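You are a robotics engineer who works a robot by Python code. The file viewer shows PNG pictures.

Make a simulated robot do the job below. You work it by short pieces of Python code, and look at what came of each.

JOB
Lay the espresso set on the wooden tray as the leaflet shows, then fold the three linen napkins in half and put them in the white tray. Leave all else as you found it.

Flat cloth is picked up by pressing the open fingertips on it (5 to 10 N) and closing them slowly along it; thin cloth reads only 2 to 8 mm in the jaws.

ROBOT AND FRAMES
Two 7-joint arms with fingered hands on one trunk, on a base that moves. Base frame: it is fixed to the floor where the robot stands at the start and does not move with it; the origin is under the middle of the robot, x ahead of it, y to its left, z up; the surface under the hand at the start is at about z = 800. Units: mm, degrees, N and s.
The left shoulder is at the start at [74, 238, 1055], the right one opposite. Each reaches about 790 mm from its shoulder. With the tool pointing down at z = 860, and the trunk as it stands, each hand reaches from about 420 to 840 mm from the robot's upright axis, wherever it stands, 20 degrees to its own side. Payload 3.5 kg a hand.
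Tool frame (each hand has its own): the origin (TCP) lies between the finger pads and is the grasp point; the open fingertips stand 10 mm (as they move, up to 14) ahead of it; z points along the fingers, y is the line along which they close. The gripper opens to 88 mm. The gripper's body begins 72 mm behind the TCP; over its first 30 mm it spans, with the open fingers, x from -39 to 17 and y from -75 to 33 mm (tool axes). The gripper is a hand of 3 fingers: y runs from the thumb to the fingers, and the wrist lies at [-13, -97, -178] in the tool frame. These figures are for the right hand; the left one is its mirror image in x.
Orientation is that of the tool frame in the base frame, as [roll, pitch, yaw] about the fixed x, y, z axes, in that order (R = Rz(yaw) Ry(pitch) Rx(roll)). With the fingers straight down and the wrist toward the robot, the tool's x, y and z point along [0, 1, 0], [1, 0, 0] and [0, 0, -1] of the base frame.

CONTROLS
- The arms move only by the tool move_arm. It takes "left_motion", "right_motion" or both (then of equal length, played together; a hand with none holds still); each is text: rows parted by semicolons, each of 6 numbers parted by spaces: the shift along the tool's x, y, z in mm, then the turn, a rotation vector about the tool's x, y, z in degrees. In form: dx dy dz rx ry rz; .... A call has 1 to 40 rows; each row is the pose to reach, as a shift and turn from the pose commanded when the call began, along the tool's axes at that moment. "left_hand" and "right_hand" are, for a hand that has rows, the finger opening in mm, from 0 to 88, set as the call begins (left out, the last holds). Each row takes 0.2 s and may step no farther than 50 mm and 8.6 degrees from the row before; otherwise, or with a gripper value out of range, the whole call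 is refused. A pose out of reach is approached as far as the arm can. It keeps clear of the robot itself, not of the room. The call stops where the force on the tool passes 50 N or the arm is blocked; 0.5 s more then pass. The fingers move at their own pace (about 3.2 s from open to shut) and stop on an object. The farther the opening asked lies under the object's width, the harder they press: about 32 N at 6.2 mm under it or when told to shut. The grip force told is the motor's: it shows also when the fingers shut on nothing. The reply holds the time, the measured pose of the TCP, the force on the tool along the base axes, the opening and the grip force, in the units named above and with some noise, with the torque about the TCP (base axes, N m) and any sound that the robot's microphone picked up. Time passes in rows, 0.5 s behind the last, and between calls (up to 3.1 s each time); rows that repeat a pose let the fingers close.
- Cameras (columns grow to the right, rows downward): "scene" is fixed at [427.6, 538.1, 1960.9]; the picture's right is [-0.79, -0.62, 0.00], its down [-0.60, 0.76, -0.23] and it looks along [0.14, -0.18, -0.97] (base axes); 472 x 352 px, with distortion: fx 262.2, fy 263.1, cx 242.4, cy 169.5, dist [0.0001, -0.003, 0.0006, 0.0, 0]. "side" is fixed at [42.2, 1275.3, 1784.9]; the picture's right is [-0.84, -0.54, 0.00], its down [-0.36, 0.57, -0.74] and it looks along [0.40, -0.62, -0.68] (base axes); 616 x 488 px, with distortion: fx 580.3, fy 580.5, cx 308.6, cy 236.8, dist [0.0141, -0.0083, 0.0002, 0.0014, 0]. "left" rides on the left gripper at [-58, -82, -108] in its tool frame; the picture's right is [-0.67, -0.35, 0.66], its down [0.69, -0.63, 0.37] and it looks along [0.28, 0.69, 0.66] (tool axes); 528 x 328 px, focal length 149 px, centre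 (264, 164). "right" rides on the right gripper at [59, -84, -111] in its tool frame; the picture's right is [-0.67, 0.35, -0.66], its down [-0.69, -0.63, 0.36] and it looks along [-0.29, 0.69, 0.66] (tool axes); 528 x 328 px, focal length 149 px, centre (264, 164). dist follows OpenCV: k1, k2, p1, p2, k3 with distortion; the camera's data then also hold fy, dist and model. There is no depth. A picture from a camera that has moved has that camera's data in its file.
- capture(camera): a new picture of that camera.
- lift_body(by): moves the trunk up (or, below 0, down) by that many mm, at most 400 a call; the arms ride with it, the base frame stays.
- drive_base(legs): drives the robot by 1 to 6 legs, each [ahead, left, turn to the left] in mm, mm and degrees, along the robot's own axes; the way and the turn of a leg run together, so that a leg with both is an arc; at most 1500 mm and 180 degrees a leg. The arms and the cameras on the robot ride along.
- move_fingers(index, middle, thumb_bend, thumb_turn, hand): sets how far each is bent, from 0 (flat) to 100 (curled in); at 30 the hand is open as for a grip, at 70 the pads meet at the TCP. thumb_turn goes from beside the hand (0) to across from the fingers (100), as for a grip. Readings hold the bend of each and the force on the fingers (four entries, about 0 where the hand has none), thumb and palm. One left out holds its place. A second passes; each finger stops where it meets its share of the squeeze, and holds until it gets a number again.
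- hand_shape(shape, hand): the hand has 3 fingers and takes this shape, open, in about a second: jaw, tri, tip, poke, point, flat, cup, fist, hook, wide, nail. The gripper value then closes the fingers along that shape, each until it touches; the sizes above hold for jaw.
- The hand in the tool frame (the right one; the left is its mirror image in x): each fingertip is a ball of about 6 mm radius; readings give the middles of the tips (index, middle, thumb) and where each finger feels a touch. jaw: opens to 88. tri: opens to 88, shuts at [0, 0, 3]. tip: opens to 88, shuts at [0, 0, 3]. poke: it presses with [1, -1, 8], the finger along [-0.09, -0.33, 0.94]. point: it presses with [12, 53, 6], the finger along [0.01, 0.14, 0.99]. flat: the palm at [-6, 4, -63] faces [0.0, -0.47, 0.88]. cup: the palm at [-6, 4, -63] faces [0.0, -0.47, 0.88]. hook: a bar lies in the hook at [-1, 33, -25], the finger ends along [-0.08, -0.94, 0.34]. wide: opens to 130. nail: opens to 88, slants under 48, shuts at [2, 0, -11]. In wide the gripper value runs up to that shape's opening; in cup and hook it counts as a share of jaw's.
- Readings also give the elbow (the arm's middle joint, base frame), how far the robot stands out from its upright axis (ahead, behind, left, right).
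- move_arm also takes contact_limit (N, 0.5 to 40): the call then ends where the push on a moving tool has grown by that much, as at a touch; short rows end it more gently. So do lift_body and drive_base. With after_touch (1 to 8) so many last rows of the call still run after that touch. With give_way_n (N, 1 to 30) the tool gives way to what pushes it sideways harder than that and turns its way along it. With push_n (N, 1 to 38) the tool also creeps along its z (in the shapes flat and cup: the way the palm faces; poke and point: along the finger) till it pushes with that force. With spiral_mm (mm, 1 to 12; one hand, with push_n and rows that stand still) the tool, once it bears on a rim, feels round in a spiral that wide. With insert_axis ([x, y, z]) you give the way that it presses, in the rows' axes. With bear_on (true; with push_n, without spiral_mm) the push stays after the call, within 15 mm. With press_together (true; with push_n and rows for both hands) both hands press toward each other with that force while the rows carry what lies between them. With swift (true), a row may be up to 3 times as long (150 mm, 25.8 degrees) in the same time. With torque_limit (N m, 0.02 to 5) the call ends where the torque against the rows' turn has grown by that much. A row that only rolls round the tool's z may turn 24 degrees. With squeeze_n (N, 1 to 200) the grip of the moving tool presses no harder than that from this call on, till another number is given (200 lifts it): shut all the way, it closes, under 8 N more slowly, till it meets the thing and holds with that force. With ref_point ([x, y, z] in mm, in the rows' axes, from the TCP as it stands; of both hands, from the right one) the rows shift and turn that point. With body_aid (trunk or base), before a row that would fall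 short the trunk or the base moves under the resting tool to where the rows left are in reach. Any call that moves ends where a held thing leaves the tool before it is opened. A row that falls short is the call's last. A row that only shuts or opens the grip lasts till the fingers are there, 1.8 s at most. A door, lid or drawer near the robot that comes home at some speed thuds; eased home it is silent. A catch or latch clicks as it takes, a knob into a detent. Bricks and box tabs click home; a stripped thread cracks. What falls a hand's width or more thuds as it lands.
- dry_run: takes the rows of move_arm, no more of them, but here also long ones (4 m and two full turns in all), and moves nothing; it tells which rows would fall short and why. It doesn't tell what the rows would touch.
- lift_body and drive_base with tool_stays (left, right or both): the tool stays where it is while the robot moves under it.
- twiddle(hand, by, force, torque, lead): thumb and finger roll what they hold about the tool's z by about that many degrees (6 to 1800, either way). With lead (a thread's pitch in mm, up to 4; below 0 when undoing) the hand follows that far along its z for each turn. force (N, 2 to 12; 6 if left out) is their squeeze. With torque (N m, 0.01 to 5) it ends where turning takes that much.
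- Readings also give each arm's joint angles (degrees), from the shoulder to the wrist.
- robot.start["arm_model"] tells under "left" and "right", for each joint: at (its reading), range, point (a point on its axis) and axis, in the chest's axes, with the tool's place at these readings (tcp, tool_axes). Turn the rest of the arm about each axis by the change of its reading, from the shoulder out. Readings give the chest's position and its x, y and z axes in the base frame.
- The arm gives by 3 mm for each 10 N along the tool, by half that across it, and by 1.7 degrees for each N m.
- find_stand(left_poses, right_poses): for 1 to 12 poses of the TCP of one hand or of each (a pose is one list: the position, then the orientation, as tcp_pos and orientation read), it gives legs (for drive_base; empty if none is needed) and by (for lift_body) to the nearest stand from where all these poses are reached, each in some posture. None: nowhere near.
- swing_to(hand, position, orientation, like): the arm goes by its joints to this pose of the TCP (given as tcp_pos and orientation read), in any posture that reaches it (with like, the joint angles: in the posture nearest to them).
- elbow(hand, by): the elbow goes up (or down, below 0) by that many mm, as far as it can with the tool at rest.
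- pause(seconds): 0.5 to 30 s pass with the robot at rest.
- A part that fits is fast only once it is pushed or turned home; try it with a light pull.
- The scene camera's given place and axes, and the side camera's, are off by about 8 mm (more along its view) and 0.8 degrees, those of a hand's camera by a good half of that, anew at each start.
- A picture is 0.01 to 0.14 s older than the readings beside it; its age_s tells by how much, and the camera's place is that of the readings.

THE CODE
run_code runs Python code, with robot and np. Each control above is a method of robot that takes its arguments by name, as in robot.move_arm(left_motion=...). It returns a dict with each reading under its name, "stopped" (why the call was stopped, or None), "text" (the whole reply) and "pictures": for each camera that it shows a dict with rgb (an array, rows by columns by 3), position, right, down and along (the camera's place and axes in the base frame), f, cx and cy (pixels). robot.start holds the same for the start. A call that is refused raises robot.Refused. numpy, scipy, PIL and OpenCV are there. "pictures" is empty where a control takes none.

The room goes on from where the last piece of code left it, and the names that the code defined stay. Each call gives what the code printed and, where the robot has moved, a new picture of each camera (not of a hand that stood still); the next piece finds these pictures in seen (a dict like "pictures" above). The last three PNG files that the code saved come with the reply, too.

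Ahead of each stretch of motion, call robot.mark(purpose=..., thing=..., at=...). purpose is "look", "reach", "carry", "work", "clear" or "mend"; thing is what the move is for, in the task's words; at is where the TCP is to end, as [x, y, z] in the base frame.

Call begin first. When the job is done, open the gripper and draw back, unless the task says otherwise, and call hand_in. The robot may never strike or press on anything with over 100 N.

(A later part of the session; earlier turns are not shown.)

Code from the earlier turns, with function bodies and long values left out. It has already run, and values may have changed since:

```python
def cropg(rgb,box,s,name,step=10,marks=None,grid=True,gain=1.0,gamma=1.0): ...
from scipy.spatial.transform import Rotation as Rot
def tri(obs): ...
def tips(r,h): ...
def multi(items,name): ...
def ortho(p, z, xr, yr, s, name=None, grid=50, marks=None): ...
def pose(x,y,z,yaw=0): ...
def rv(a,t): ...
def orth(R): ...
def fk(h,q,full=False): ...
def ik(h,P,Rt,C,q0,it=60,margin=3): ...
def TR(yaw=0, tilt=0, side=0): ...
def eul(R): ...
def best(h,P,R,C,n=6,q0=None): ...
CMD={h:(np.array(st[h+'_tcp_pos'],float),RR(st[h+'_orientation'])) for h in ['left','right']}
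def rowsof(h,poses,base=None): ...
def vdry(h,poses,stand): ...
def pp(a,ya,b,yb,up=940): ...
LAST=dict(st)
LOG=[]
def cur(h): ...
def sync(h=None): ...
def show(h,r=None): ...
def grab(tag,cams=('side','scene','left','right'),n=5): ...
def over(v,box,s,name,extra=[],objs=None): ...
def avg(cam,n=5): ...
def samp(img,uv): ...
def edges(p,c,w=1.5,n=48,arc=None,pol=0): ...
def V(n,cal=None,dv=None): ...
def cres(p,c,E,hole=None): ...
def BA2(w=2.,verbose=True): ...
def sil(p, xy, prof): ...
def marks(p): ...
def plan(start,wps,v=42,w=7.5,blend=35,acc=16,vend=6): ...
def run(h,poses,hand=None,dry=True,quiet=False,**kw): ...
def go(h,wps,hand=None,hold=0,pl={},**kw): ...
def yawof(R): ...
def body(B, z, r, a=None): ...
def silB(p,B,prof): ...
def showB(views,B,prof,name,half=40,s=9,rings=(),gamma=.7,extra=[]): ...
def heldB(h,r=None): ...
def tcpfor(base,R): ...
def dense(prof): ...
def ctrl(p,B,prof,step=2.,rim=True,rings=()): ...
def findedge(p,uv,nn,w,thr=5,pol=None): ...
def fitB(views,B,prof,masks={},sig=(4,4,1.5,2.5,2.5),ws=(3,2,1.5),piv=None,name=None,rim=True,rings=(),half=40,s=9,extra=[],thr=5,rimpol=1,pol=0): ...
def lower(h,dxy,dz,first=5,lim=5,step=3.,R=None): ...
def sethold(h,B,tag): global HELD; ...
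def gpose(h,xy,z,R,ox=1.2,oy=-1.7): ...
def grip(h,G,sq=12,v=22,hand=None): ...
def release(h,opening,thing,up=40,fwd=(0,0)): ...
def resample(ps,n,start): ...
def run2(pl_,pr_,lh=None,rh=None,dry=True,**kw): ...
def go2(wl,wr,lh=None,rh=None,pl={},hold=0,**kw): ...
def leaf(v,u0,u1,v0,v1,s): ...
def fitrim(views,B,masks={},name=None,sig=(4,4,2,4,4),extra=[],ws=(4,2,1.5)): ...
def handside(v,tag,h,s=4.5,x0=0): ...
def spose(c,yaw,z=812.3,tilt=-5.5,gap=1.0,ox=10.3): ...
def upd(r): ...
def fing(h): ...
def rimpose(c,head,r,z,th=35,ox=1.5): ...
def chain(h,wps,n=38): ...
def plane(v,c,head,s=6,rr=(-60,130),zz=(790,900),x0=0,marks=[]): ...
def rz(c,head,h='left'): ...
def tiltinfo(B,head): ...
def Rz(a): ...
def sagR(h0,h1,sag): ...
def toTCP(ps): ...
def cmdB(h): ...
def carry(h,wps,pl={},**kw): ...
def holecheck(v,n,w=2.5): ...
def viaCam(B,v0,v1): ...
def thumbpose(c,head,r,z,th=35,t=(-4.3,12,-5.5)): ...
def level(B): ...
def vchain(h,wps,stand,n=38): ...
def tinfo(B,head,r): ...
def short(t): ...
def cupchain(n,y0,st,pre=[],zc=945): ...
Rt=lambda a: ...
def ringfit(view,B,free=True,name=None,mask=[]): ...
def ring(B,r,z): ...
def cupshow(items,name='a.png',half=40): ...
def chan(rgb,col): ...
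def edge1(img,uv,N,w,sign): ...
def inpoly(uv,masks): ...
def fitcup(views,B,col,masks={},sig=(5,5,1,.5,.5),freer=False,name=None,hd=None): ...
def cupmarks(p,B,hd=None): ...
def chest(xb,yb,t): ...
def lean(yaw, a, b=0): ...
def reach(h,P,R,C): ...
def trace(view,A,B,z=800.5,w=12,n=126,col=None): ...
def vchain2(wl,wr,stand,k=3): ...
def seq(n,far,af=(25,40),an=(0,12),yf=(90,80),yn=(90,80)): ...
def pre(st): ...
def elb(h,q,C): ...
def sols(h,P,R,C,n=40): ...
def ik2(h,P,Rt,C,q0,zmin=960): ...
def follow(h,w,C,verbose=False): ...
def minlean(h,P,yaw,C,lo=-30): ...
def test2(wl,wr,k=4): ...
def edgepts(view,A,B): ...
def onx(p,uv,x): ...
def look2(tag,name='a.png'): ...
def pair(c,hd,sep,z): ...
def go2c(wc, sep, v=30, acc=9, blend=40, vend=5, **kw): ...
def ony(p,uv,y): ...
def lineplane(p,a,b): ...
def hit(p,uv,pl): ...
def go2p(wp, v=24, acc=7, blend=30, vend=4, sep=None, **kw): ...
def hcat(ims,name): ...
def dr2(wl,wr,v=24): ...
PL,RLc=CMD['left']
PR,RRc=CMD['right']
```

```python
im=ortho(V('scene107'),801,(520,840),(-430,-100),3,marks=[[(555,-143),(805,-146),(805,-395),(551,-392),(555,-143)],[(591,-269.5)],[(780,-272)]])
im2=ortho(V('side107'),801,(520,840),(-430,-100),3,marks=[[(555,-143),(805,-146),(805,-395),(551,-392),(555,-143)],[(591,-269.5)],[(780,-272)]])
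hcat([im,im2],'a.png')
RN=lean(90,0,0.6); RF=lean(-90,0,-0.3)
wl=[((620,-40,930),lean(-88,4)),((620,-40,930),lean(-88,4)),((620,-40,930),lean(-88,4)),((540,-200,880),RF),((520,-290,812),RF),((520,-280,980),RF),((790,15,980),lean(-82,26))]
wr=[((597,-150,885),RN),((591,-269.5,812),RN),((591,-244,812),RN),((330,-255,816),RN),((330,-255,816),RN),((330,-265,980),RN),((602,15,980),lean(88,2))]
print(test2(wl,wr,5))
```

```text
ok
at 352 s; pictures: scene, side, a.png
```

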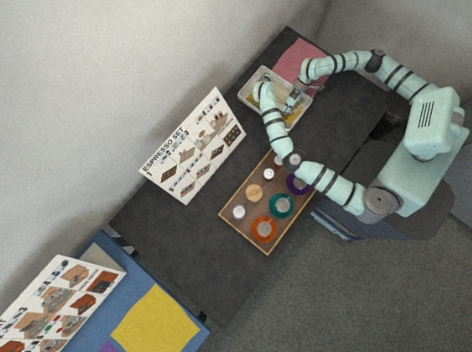

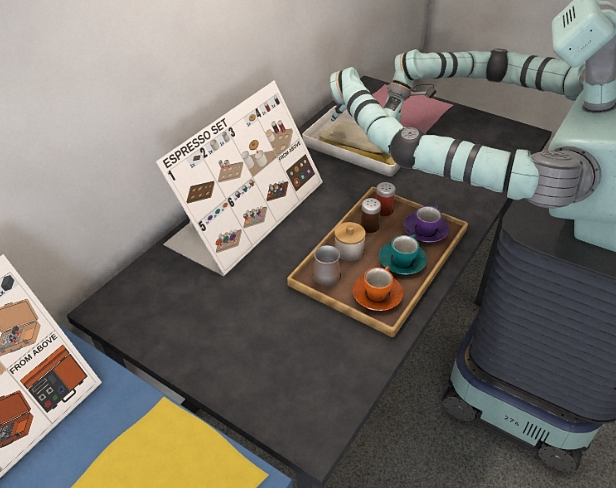

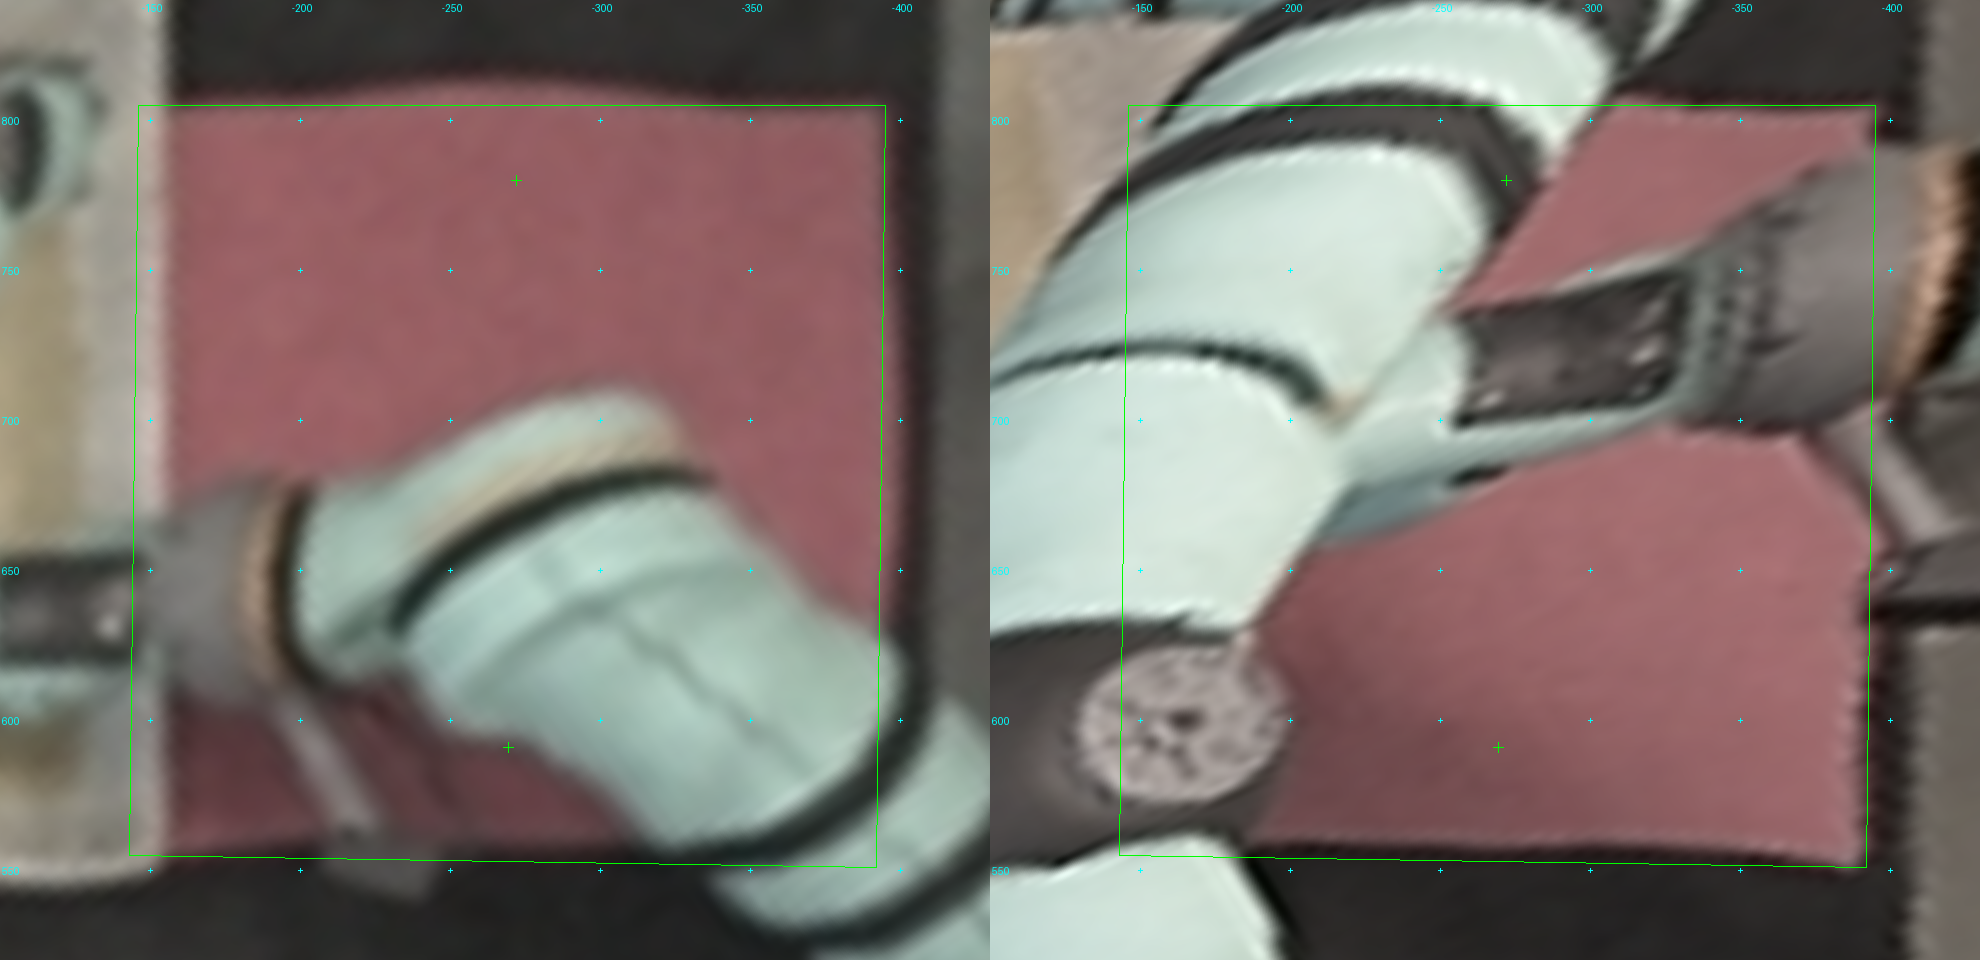

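```python
robot.mark(purpose='reach',thing='pink napkin',at=[591,-269.5,816])
r=go2([((640,-50,925),lean(-88,6))],[((600,-110,892),lean(89,1,2)),((591,-262,868),RN),((591,-269.5,818),RN)],lh=50,rh=50,pl=dict(v=30,acc=9,blend=30,vend=4))
print(tips(LAST,'right'))
grab(108,n=3)
hcat([ortho(V('R108'),801,(520,840),(-430,-100),2.5,marks=[[(555,-143),(805,-146),(805,-395),(551,-392),(555,-143)],[(591,-269.5)],[(780,-272)]]),ortho(V('L108'),808,(530,860),(-250,80),2.5)],'a.png')
```

```text
left t 355.5 pos [640.4, -49.9, 921.4] ori [180.0, -6.0, 1.8] F [-1.1, 1.9, -1.4] gap 48.3 gF 0.1 elbow [431.0, 254.1, 1059.0] stop None
right t 355.5 pos [590.5, -272.3, 815.9] ori [179.6, 0.1, 179.7] F [-0.2, -0.6, 1.1] gap 48.6 gF 0.1 elbow [334.0, -486.0, 987.0] stop None
[[ 585.5 -242.   812.9]
 [ 599.7 -241.4  813.4]
 [ 590.5 -304.2  813. ]]
at 355 s; pictures: scene, right, left, side, a.png
```

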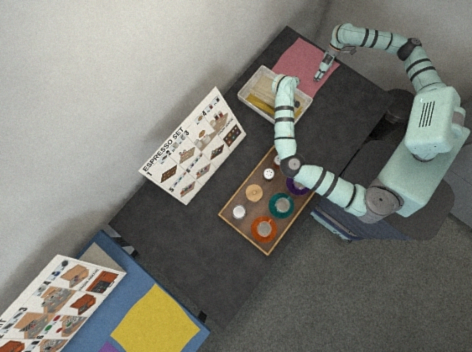

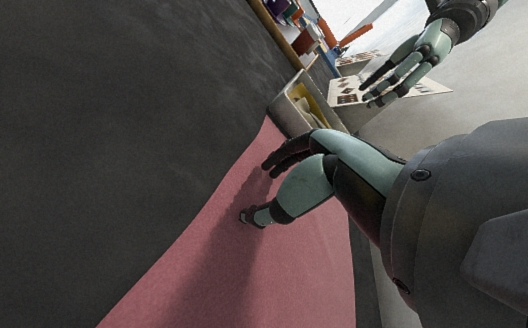

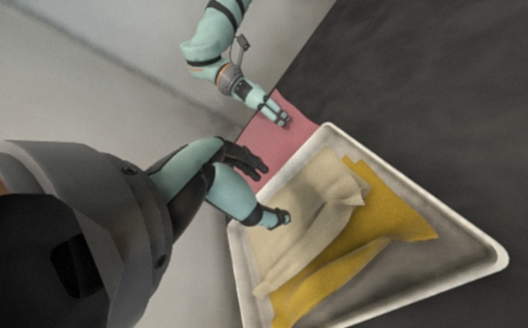

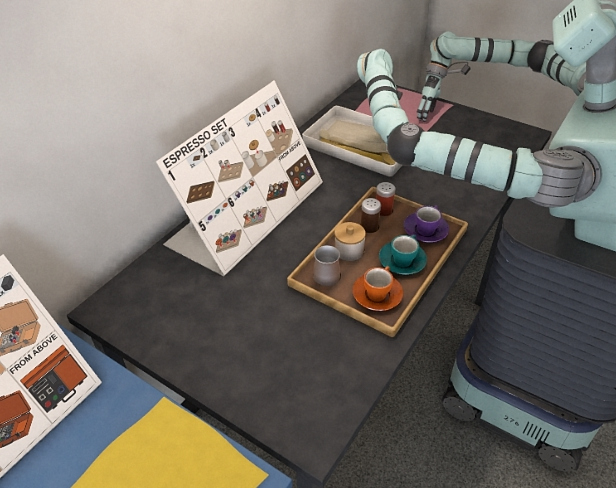

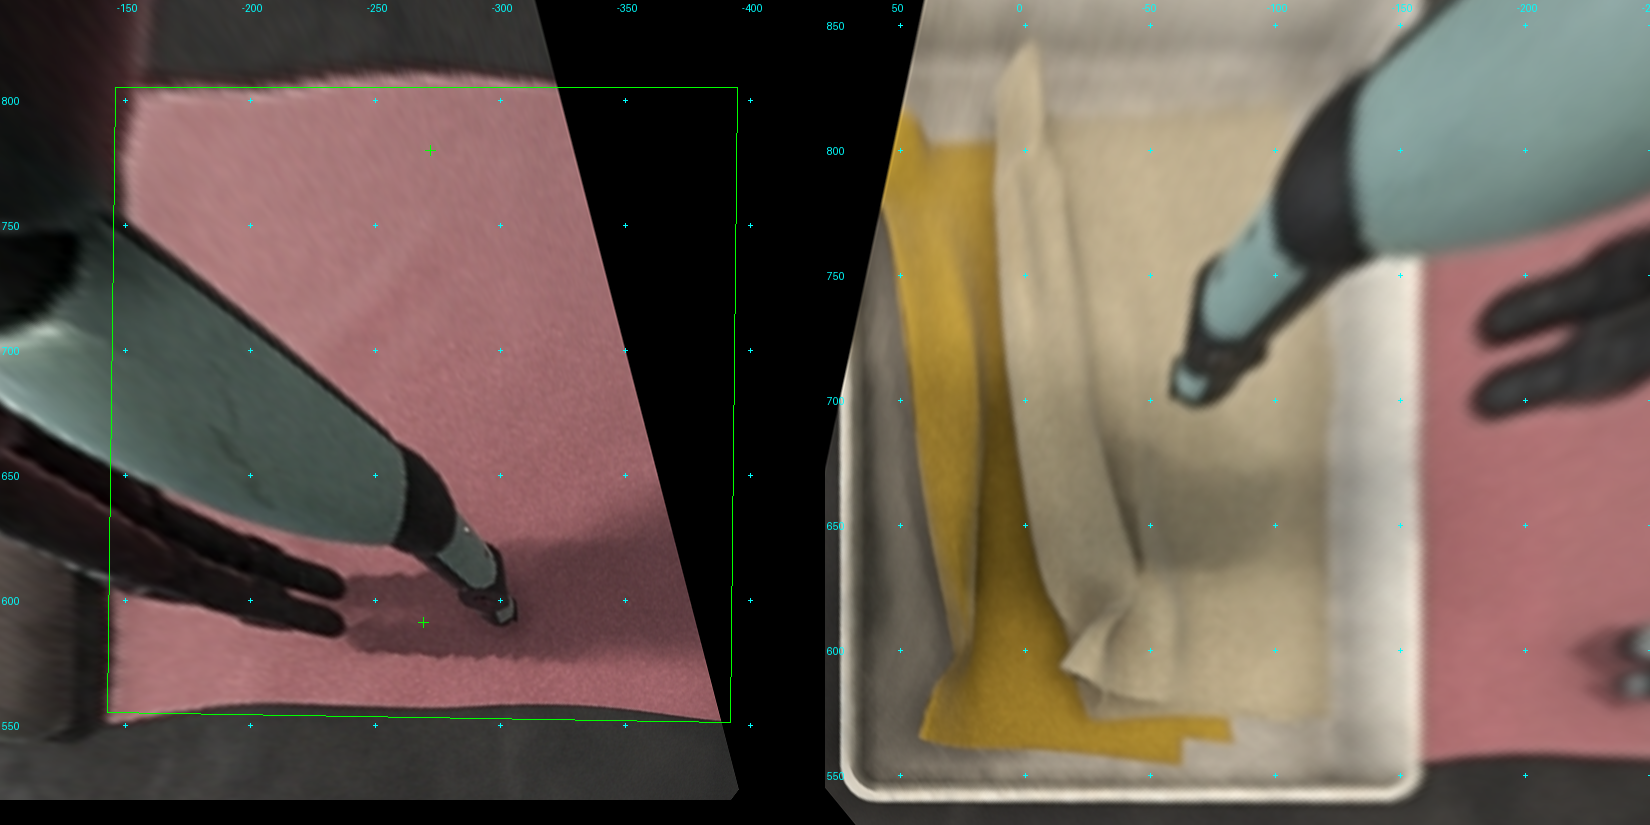

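```python
robot.mark(purpose='reach',thing='pink napkin',at=[591,-267,810])
ps=[(np.array([591,-266.5,816.]),RN),(np.array([591,-265.5,814.5]),RN)]+[(np.array([591,-265.5,814.]),RN)]*4
r=run('right',ps,dry=False,push_n=8,squeeze_n=6)
T0=tips(LAST,'right'); print(T0, LAST['right_torque'])
```

```text
right t 356.9 pos [590.6, -267.8, 810.0] ori [179.8, 0.2, 179.7] F [-0.3, -3.2, 8.4] gap 49.3 gF 0.0 elbow [336.0, -483.0, 983.0] stop None
   ['left_mean force: [-1.09, 2.39, -1.19]', 'right_mean force: [-0.08, -2.61, 7.37]', "right joints allow a turn about the tool's z of: [150.0, -50.0]"]
[[ 585.6 -237.5  806.9]
 [ 600.2 -238.3  806.8]
 [ 590.5 -300.7  807.6]] [0.04, -0.04, -0.12]
at 357 s; pictures: scene, right, side
```

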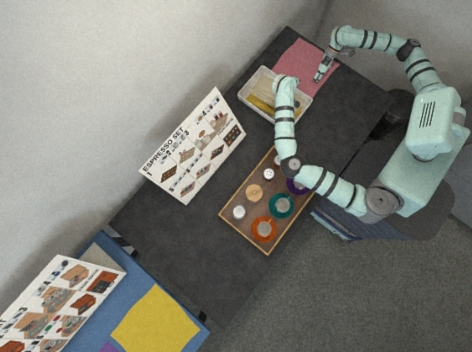

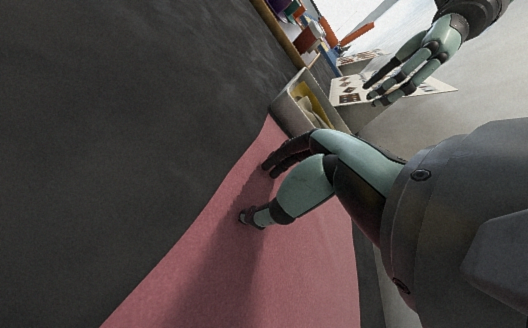

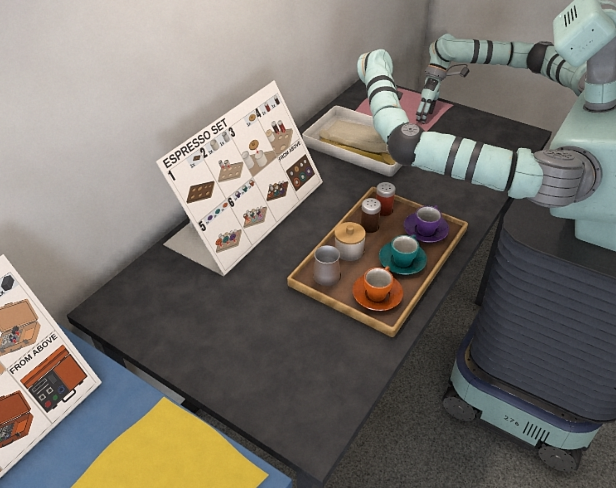

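```python
robot.mark(purpose='work',thing='pinch pink napkin',at=[591,-250,810])
P0,R0=CMD['right']
Rt=Rot.from_euler('x',0.4,degrees=True).as_matrix()@R0
ps=[(P0+np.array([0,min(18.5,2.9*(i+1)),0]),Rt) for i in range(8)]
r=run('right',ps,hand=14,dry=False,push_n=7.5,squeeze_n=6)
print(tips(LAST,'right')); fing('right')
grab(109,cams=('side','scene','right','left'),n=2)
mk=[[(555,-143),(805,-146),(805,-395),(551,-392),(555,-143)]]
hcat([ortho(V(n),801,(520,840),(-430,-100),2,marks=mk) for n in ('R109','scene109','side109')],'a.png')
cropg(V('R109')['rgb'],(178,100,338,260),6,'b.png',gamma=.7)
```

```text
right t 359.0 pos [590.4, -251.3, 810.3] ori [179.7, 0.0, 179.7] F [0.5, -7.0, 8.6] gap 22.4 gF 6.2 elbow [342.0, -477.0, 981.0] stop None
   ['right_touch: [-, -, [1.8, -25.5, 10.7]]', "right joints allow a turn about the tool's z of: [150.0, -60.0]"]
[[ 585.1 -241.5  808.7]
 [ 599.3 -237.4  806.9]
 [ 591.6 -273.1  807.6]]
 tips [[5.4, 9.8, 1.7], [-8.8, 13.9, 3.5], [-1.3, -21.8, 2.6]] bend [68.0, 63.0, 57.0, 100.0] f [0.0, 0.0, 0.1, 0.0, 0.8, 0.1] touch [None, None, [1.8, -25.5, 10.7]]
at 359 s; pictures: scene, right, side, a.png, b.png
```

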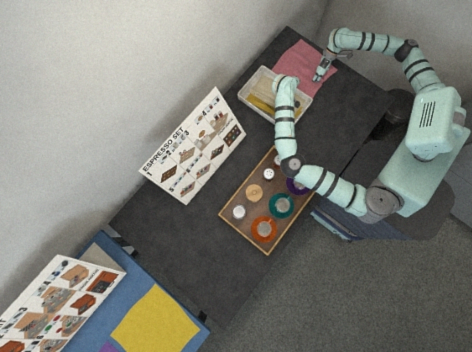

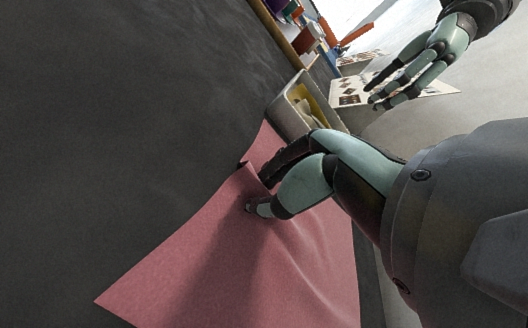

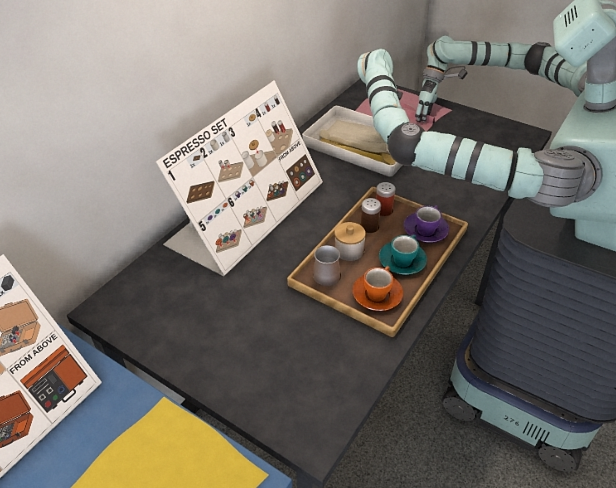

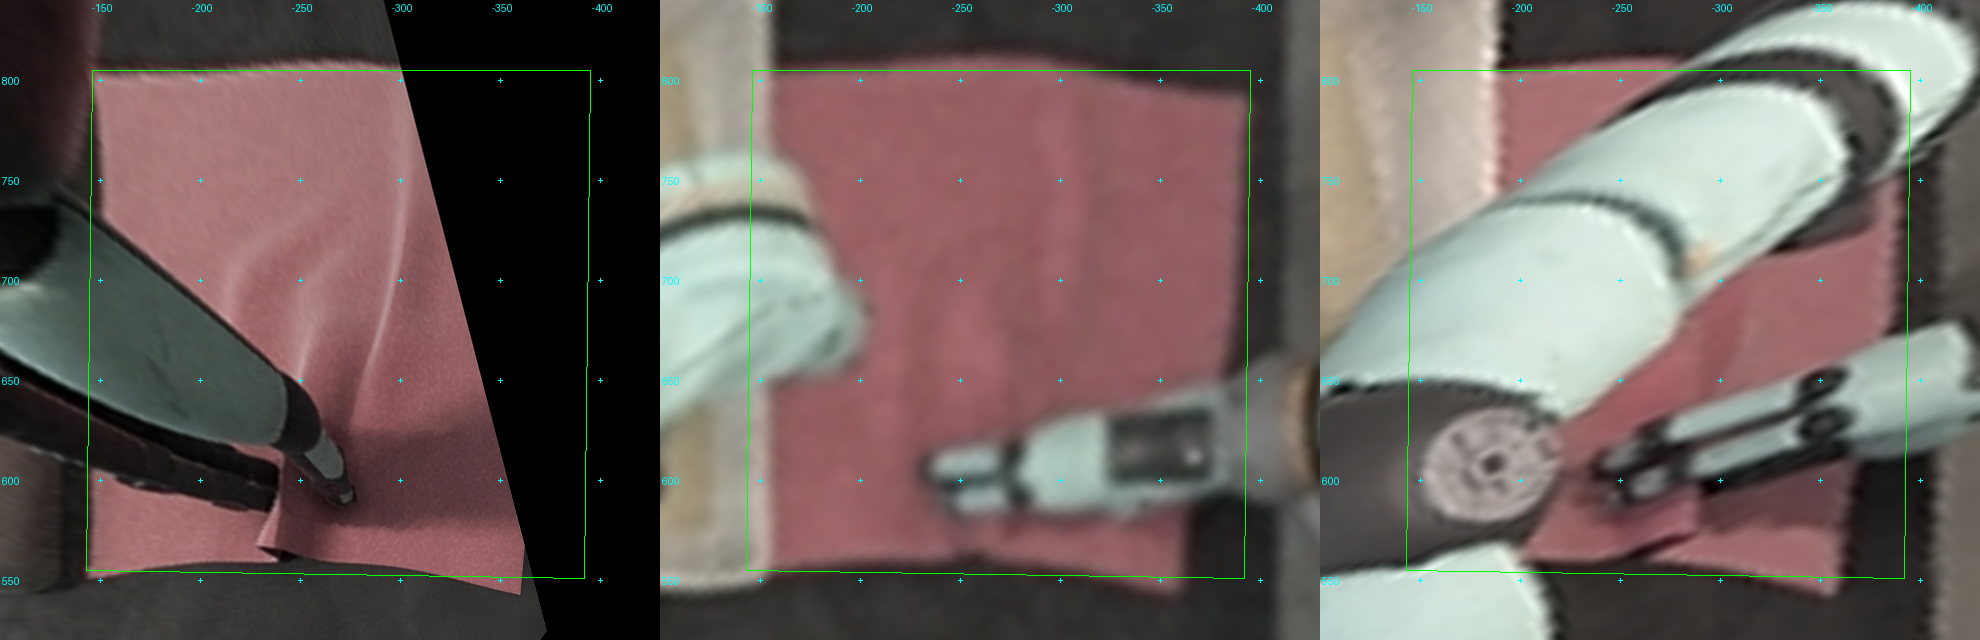

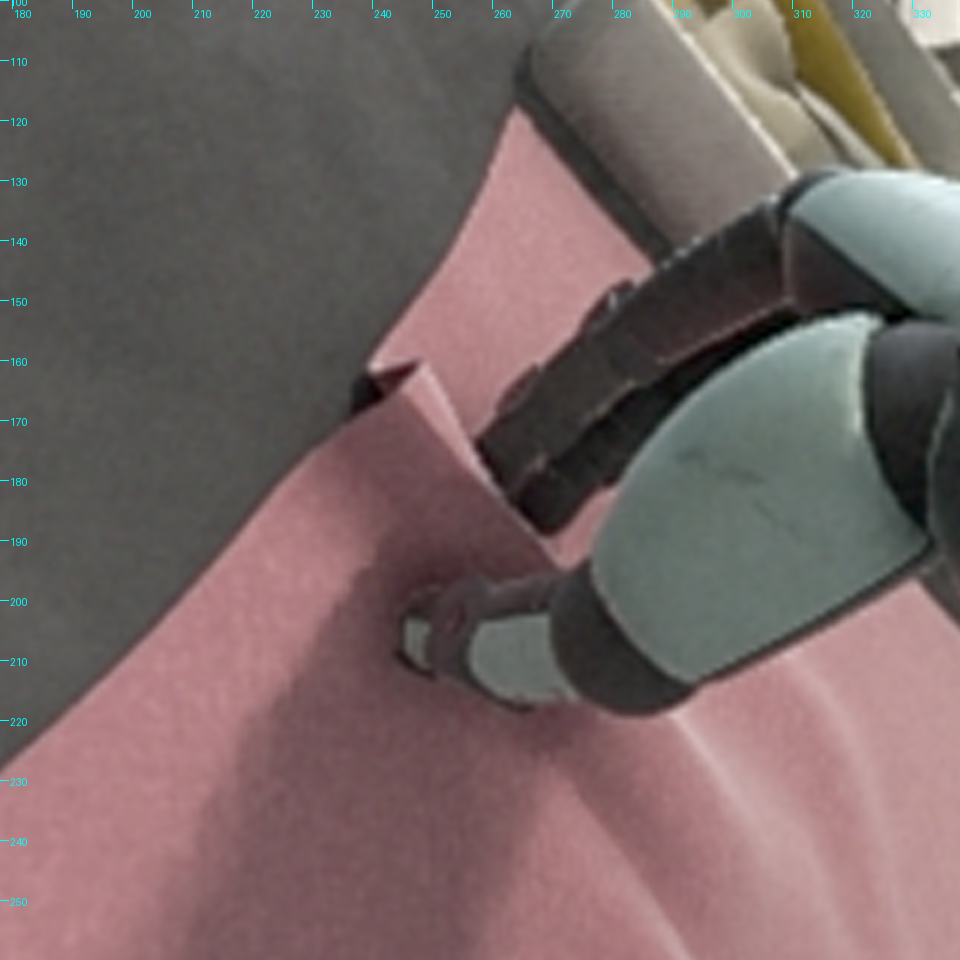

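```python
P0,R0=CMD['right']
ps=[(P0+np.array([0,min(7,1.5*(i+1)),0]),R0) for i in range(8)]
r=run('right',ps,hand=0,dry=False,push_n=3.5,squeeze_n=6)
print(tips(LAST,'right')); fing('right')
grab(110,cams=('scene','right'),n=2)
hcat([ortho(V(n),801,(520,840),(-430,-100),2.5,marks=mk) for n in ('R110','scene110')],'a.png')
cropg(V('R110')['rgb'],(178,100,338,260),6,'b.png',gamma=.7)
```

```text
right t 361.2 pos [590.2, -242.5, 809.8] ori [179.2, 0.0, 179.8] F [1.4, -2.1, 5.1] gap 3.7 gF 5.9 elbow [344.0, -474.0, 979.0] stop None
   ['left_mean force: [0.21, 2.15, -1.23]', 'right_mean force: [1.13, -2.87, 4.25]', "right joints allow a turn about the tool's z of: [150.0, -60.0]"]
[[ 585.4 -239.1  807.1]
 [ 599.1 -238.6  806.6]
 [ 590.5 -251.5  807.2]]
 tips [[4.8, 3.3, 2.7], [-8.9, 3.9, 3.3], [-0.3, -9.0, 2.5]] bend [71.0, 71.0, 66.0, 100.0] f [0.1, 0.0, 0.1, 0.0, 0.1, 0.0] touch None
at 361 s; pictures: scene, right, side, a.png, b.png
```

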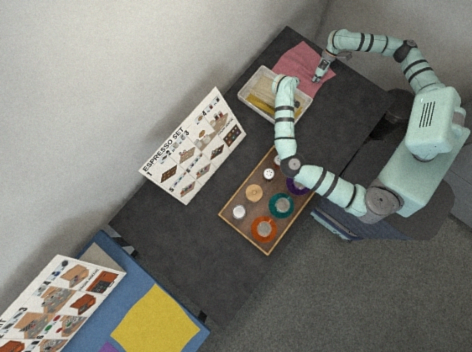

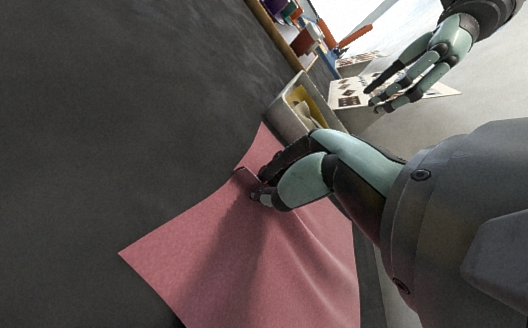

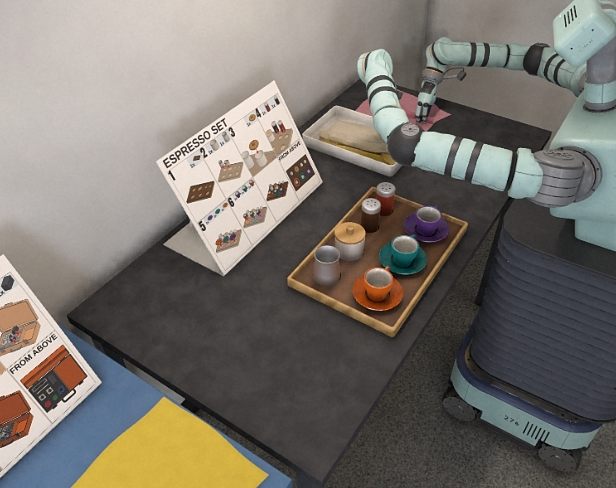

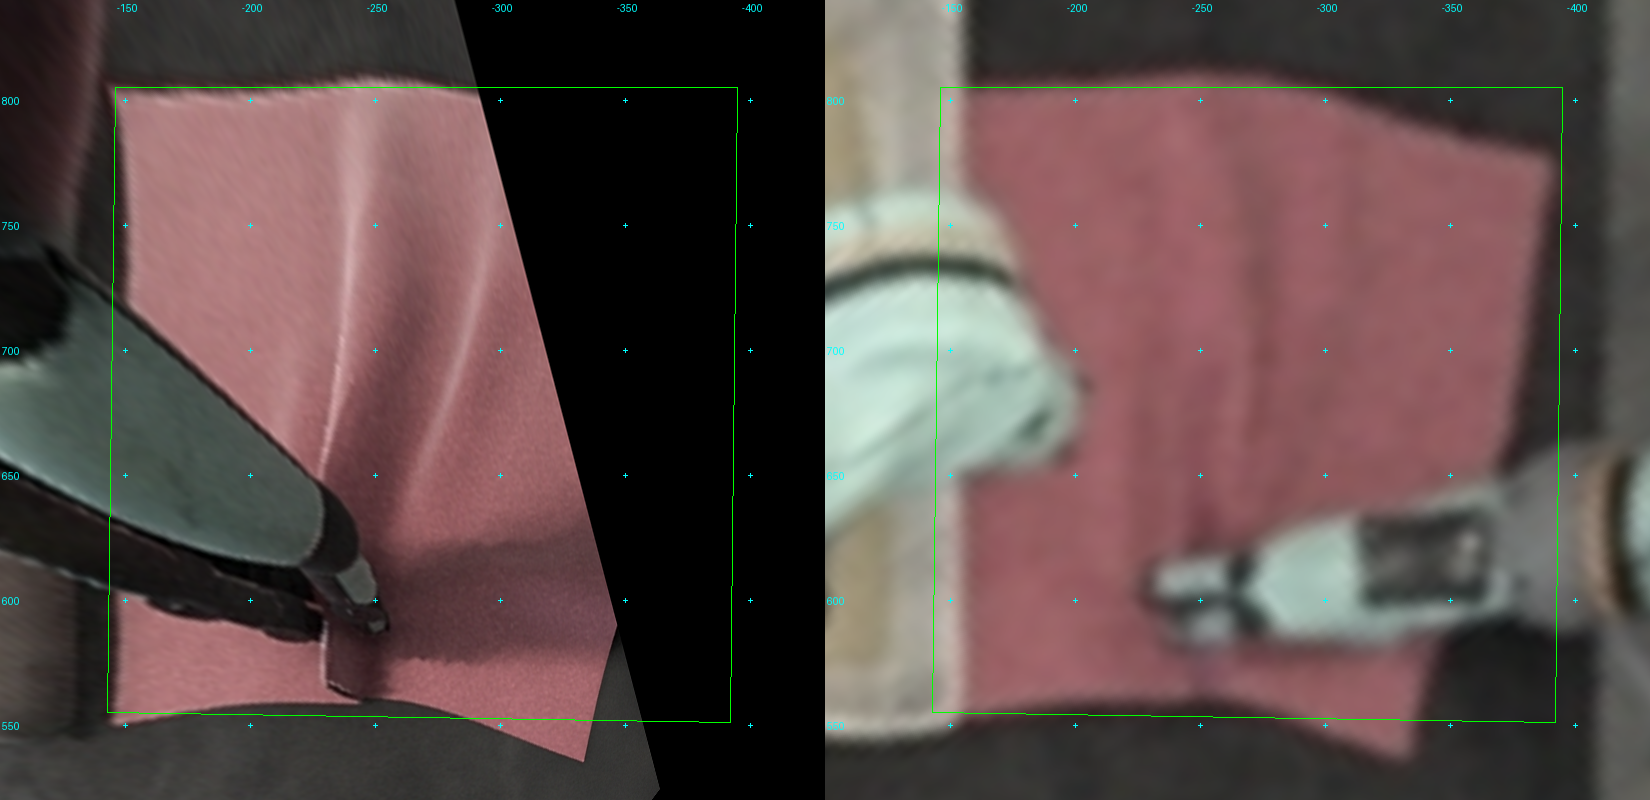

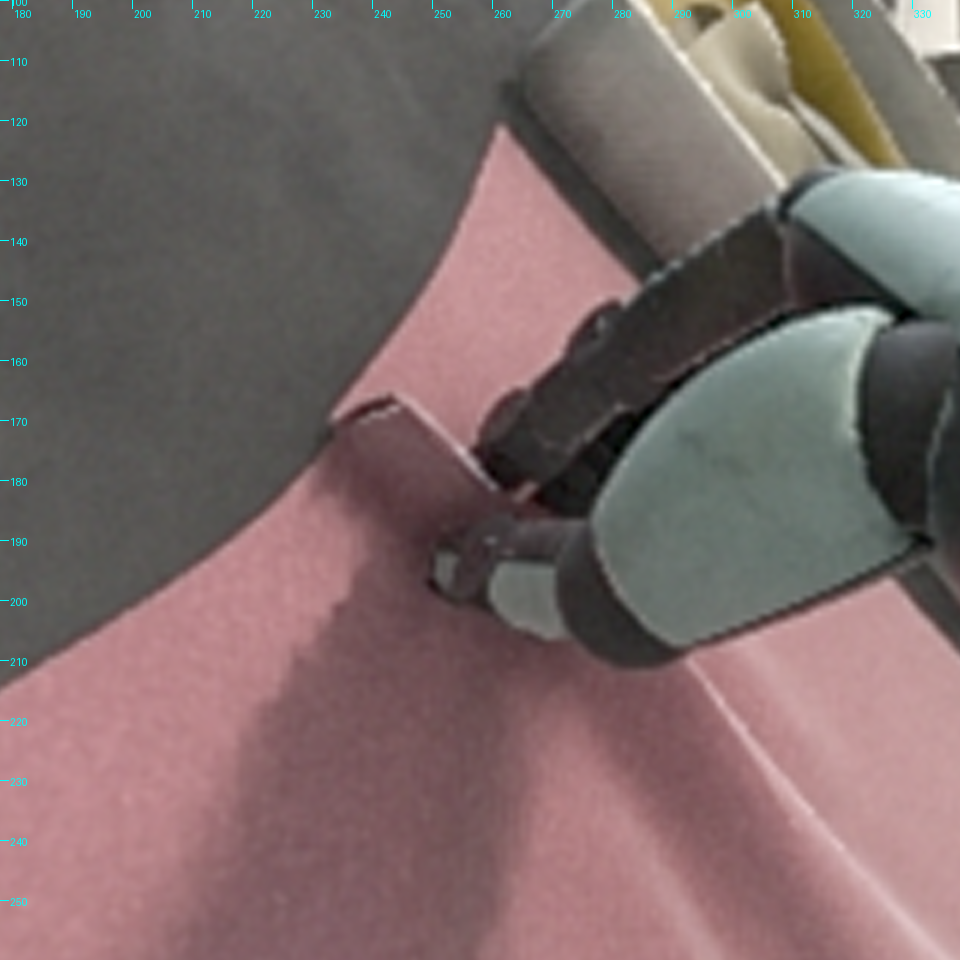

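```python
robot.mark(purpose='carry',thing='pink napkin',at=[338,-250,822])
RN0=lean(90,0,0)
wp=[((635,-55,925),lean(-88,6),(584,-245,822),RN0),
    ((600,-110,915),lean(-89,3),(500,-252,823),RN0),
    ((545,-205,885),RF,(338,-250,822),RN0)]
r=go2p(wp,v=18,acc=4,blend=20,vend=3,lh=56)
fing('right')
grab(111,n=2)
hcat([ortho(V(n),801,(260,600),(-420,-100),2) for n in ('R111','L111','scene111')],'a.png')
```

```text
rows 20
left t 365.8 pos [544.7, -204.1, 880.1] ori [180.0, -0.1, -0.2] F [-0.4, 1.2, -0.5] gap 54.6 gF 0.2 elbow [432.0, 155.0, 1047.0] stop None
right t 365.8 pos [338.0, -249.7, 821.4] ori [179.9, -0.2, 179.8] F [1.6, -0.3, -0.6] gap 2.9 gF 6.0 elbow [182.0, -563.0, 1092.0] stop None
 tips [[4.8, 3.3, 2.7], [-8.9, 3.9, 3.3], [0.4, -8.1, 2.0]] bend [71.0, 71.0, 66.0, 100.0] f [0.0, 0.0, 0.0, 0.0, 0.0, 0.1] touch None
at 366 s; pictures: scene, right, left, side, a.png
```

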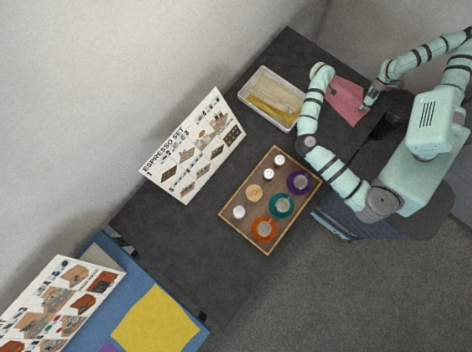

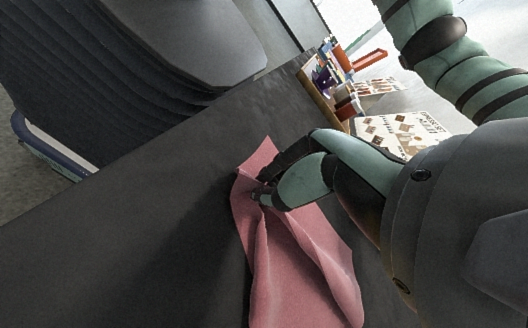

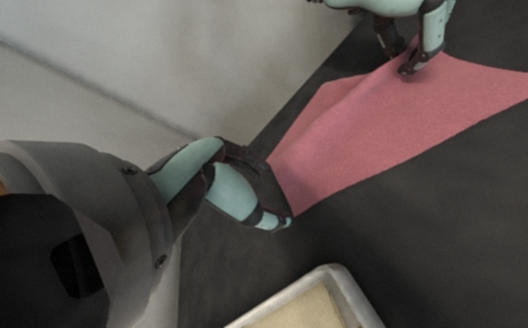

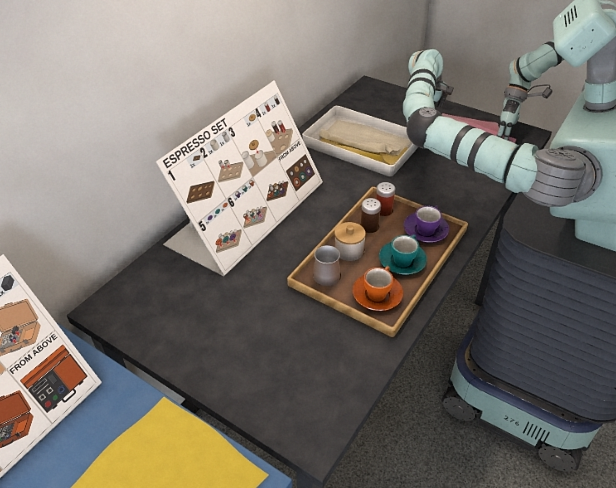

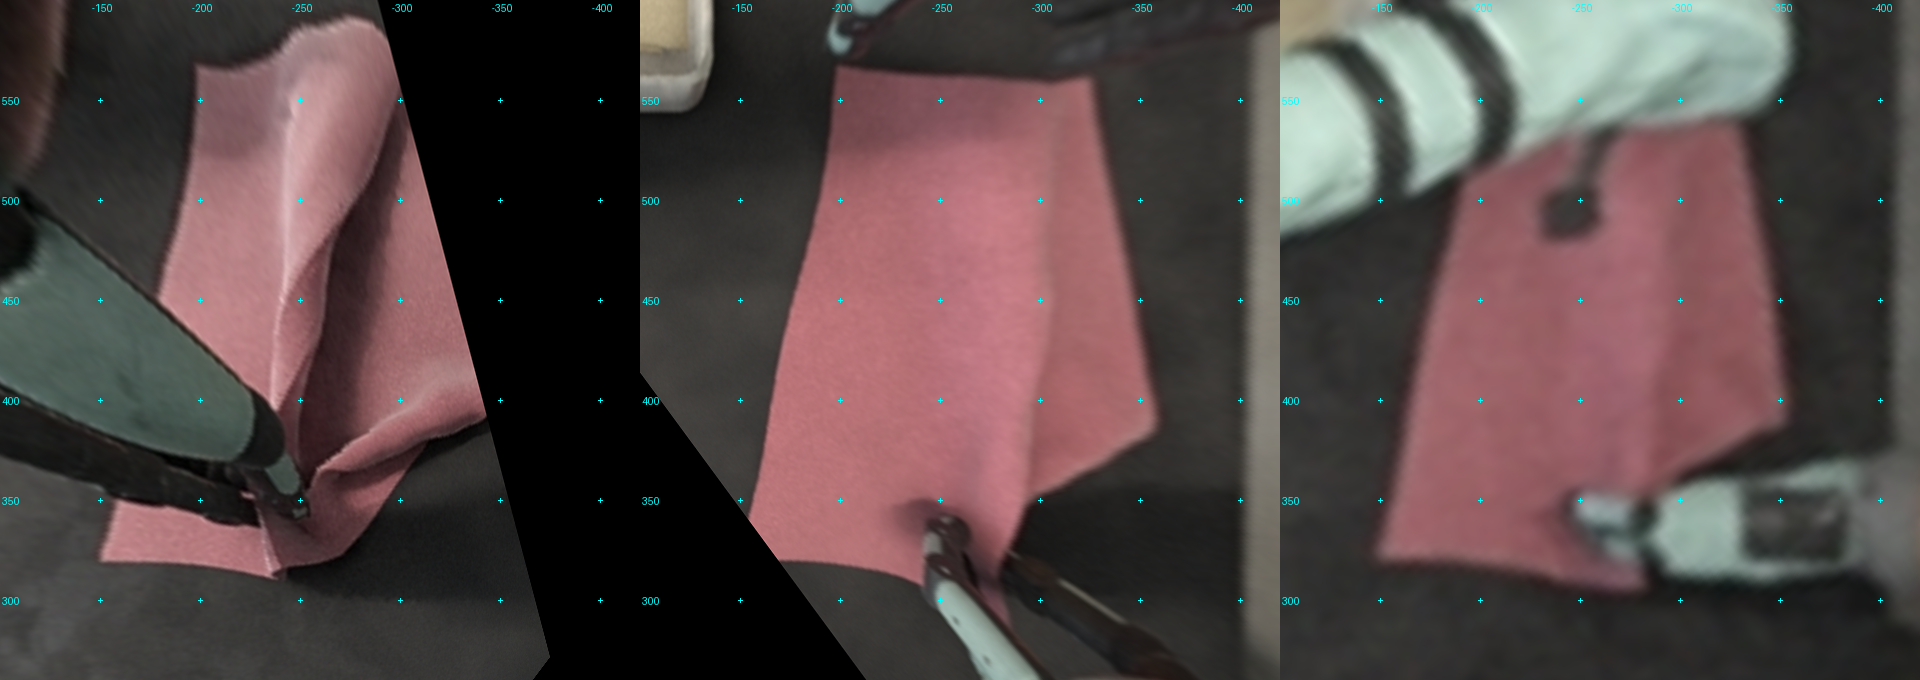

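```python
grab(112,n=4)
multi([(V('R112')['rgb'],(215,120,385,328),5,dict(gamma=.7)),(V('L112')['rgb'],(250,40,460,230),5,dict(gamma=.9))],'a.png')
multi([(V('side112')['rgb'],(420,90,540,160),8,dict(gamma=.8)),(V('scene112')['rgb'],(305,55,385,135),9,dict(gamma=.8))],'b.png')
```

```text
at 366 s; pictures: a.png, b.png
```

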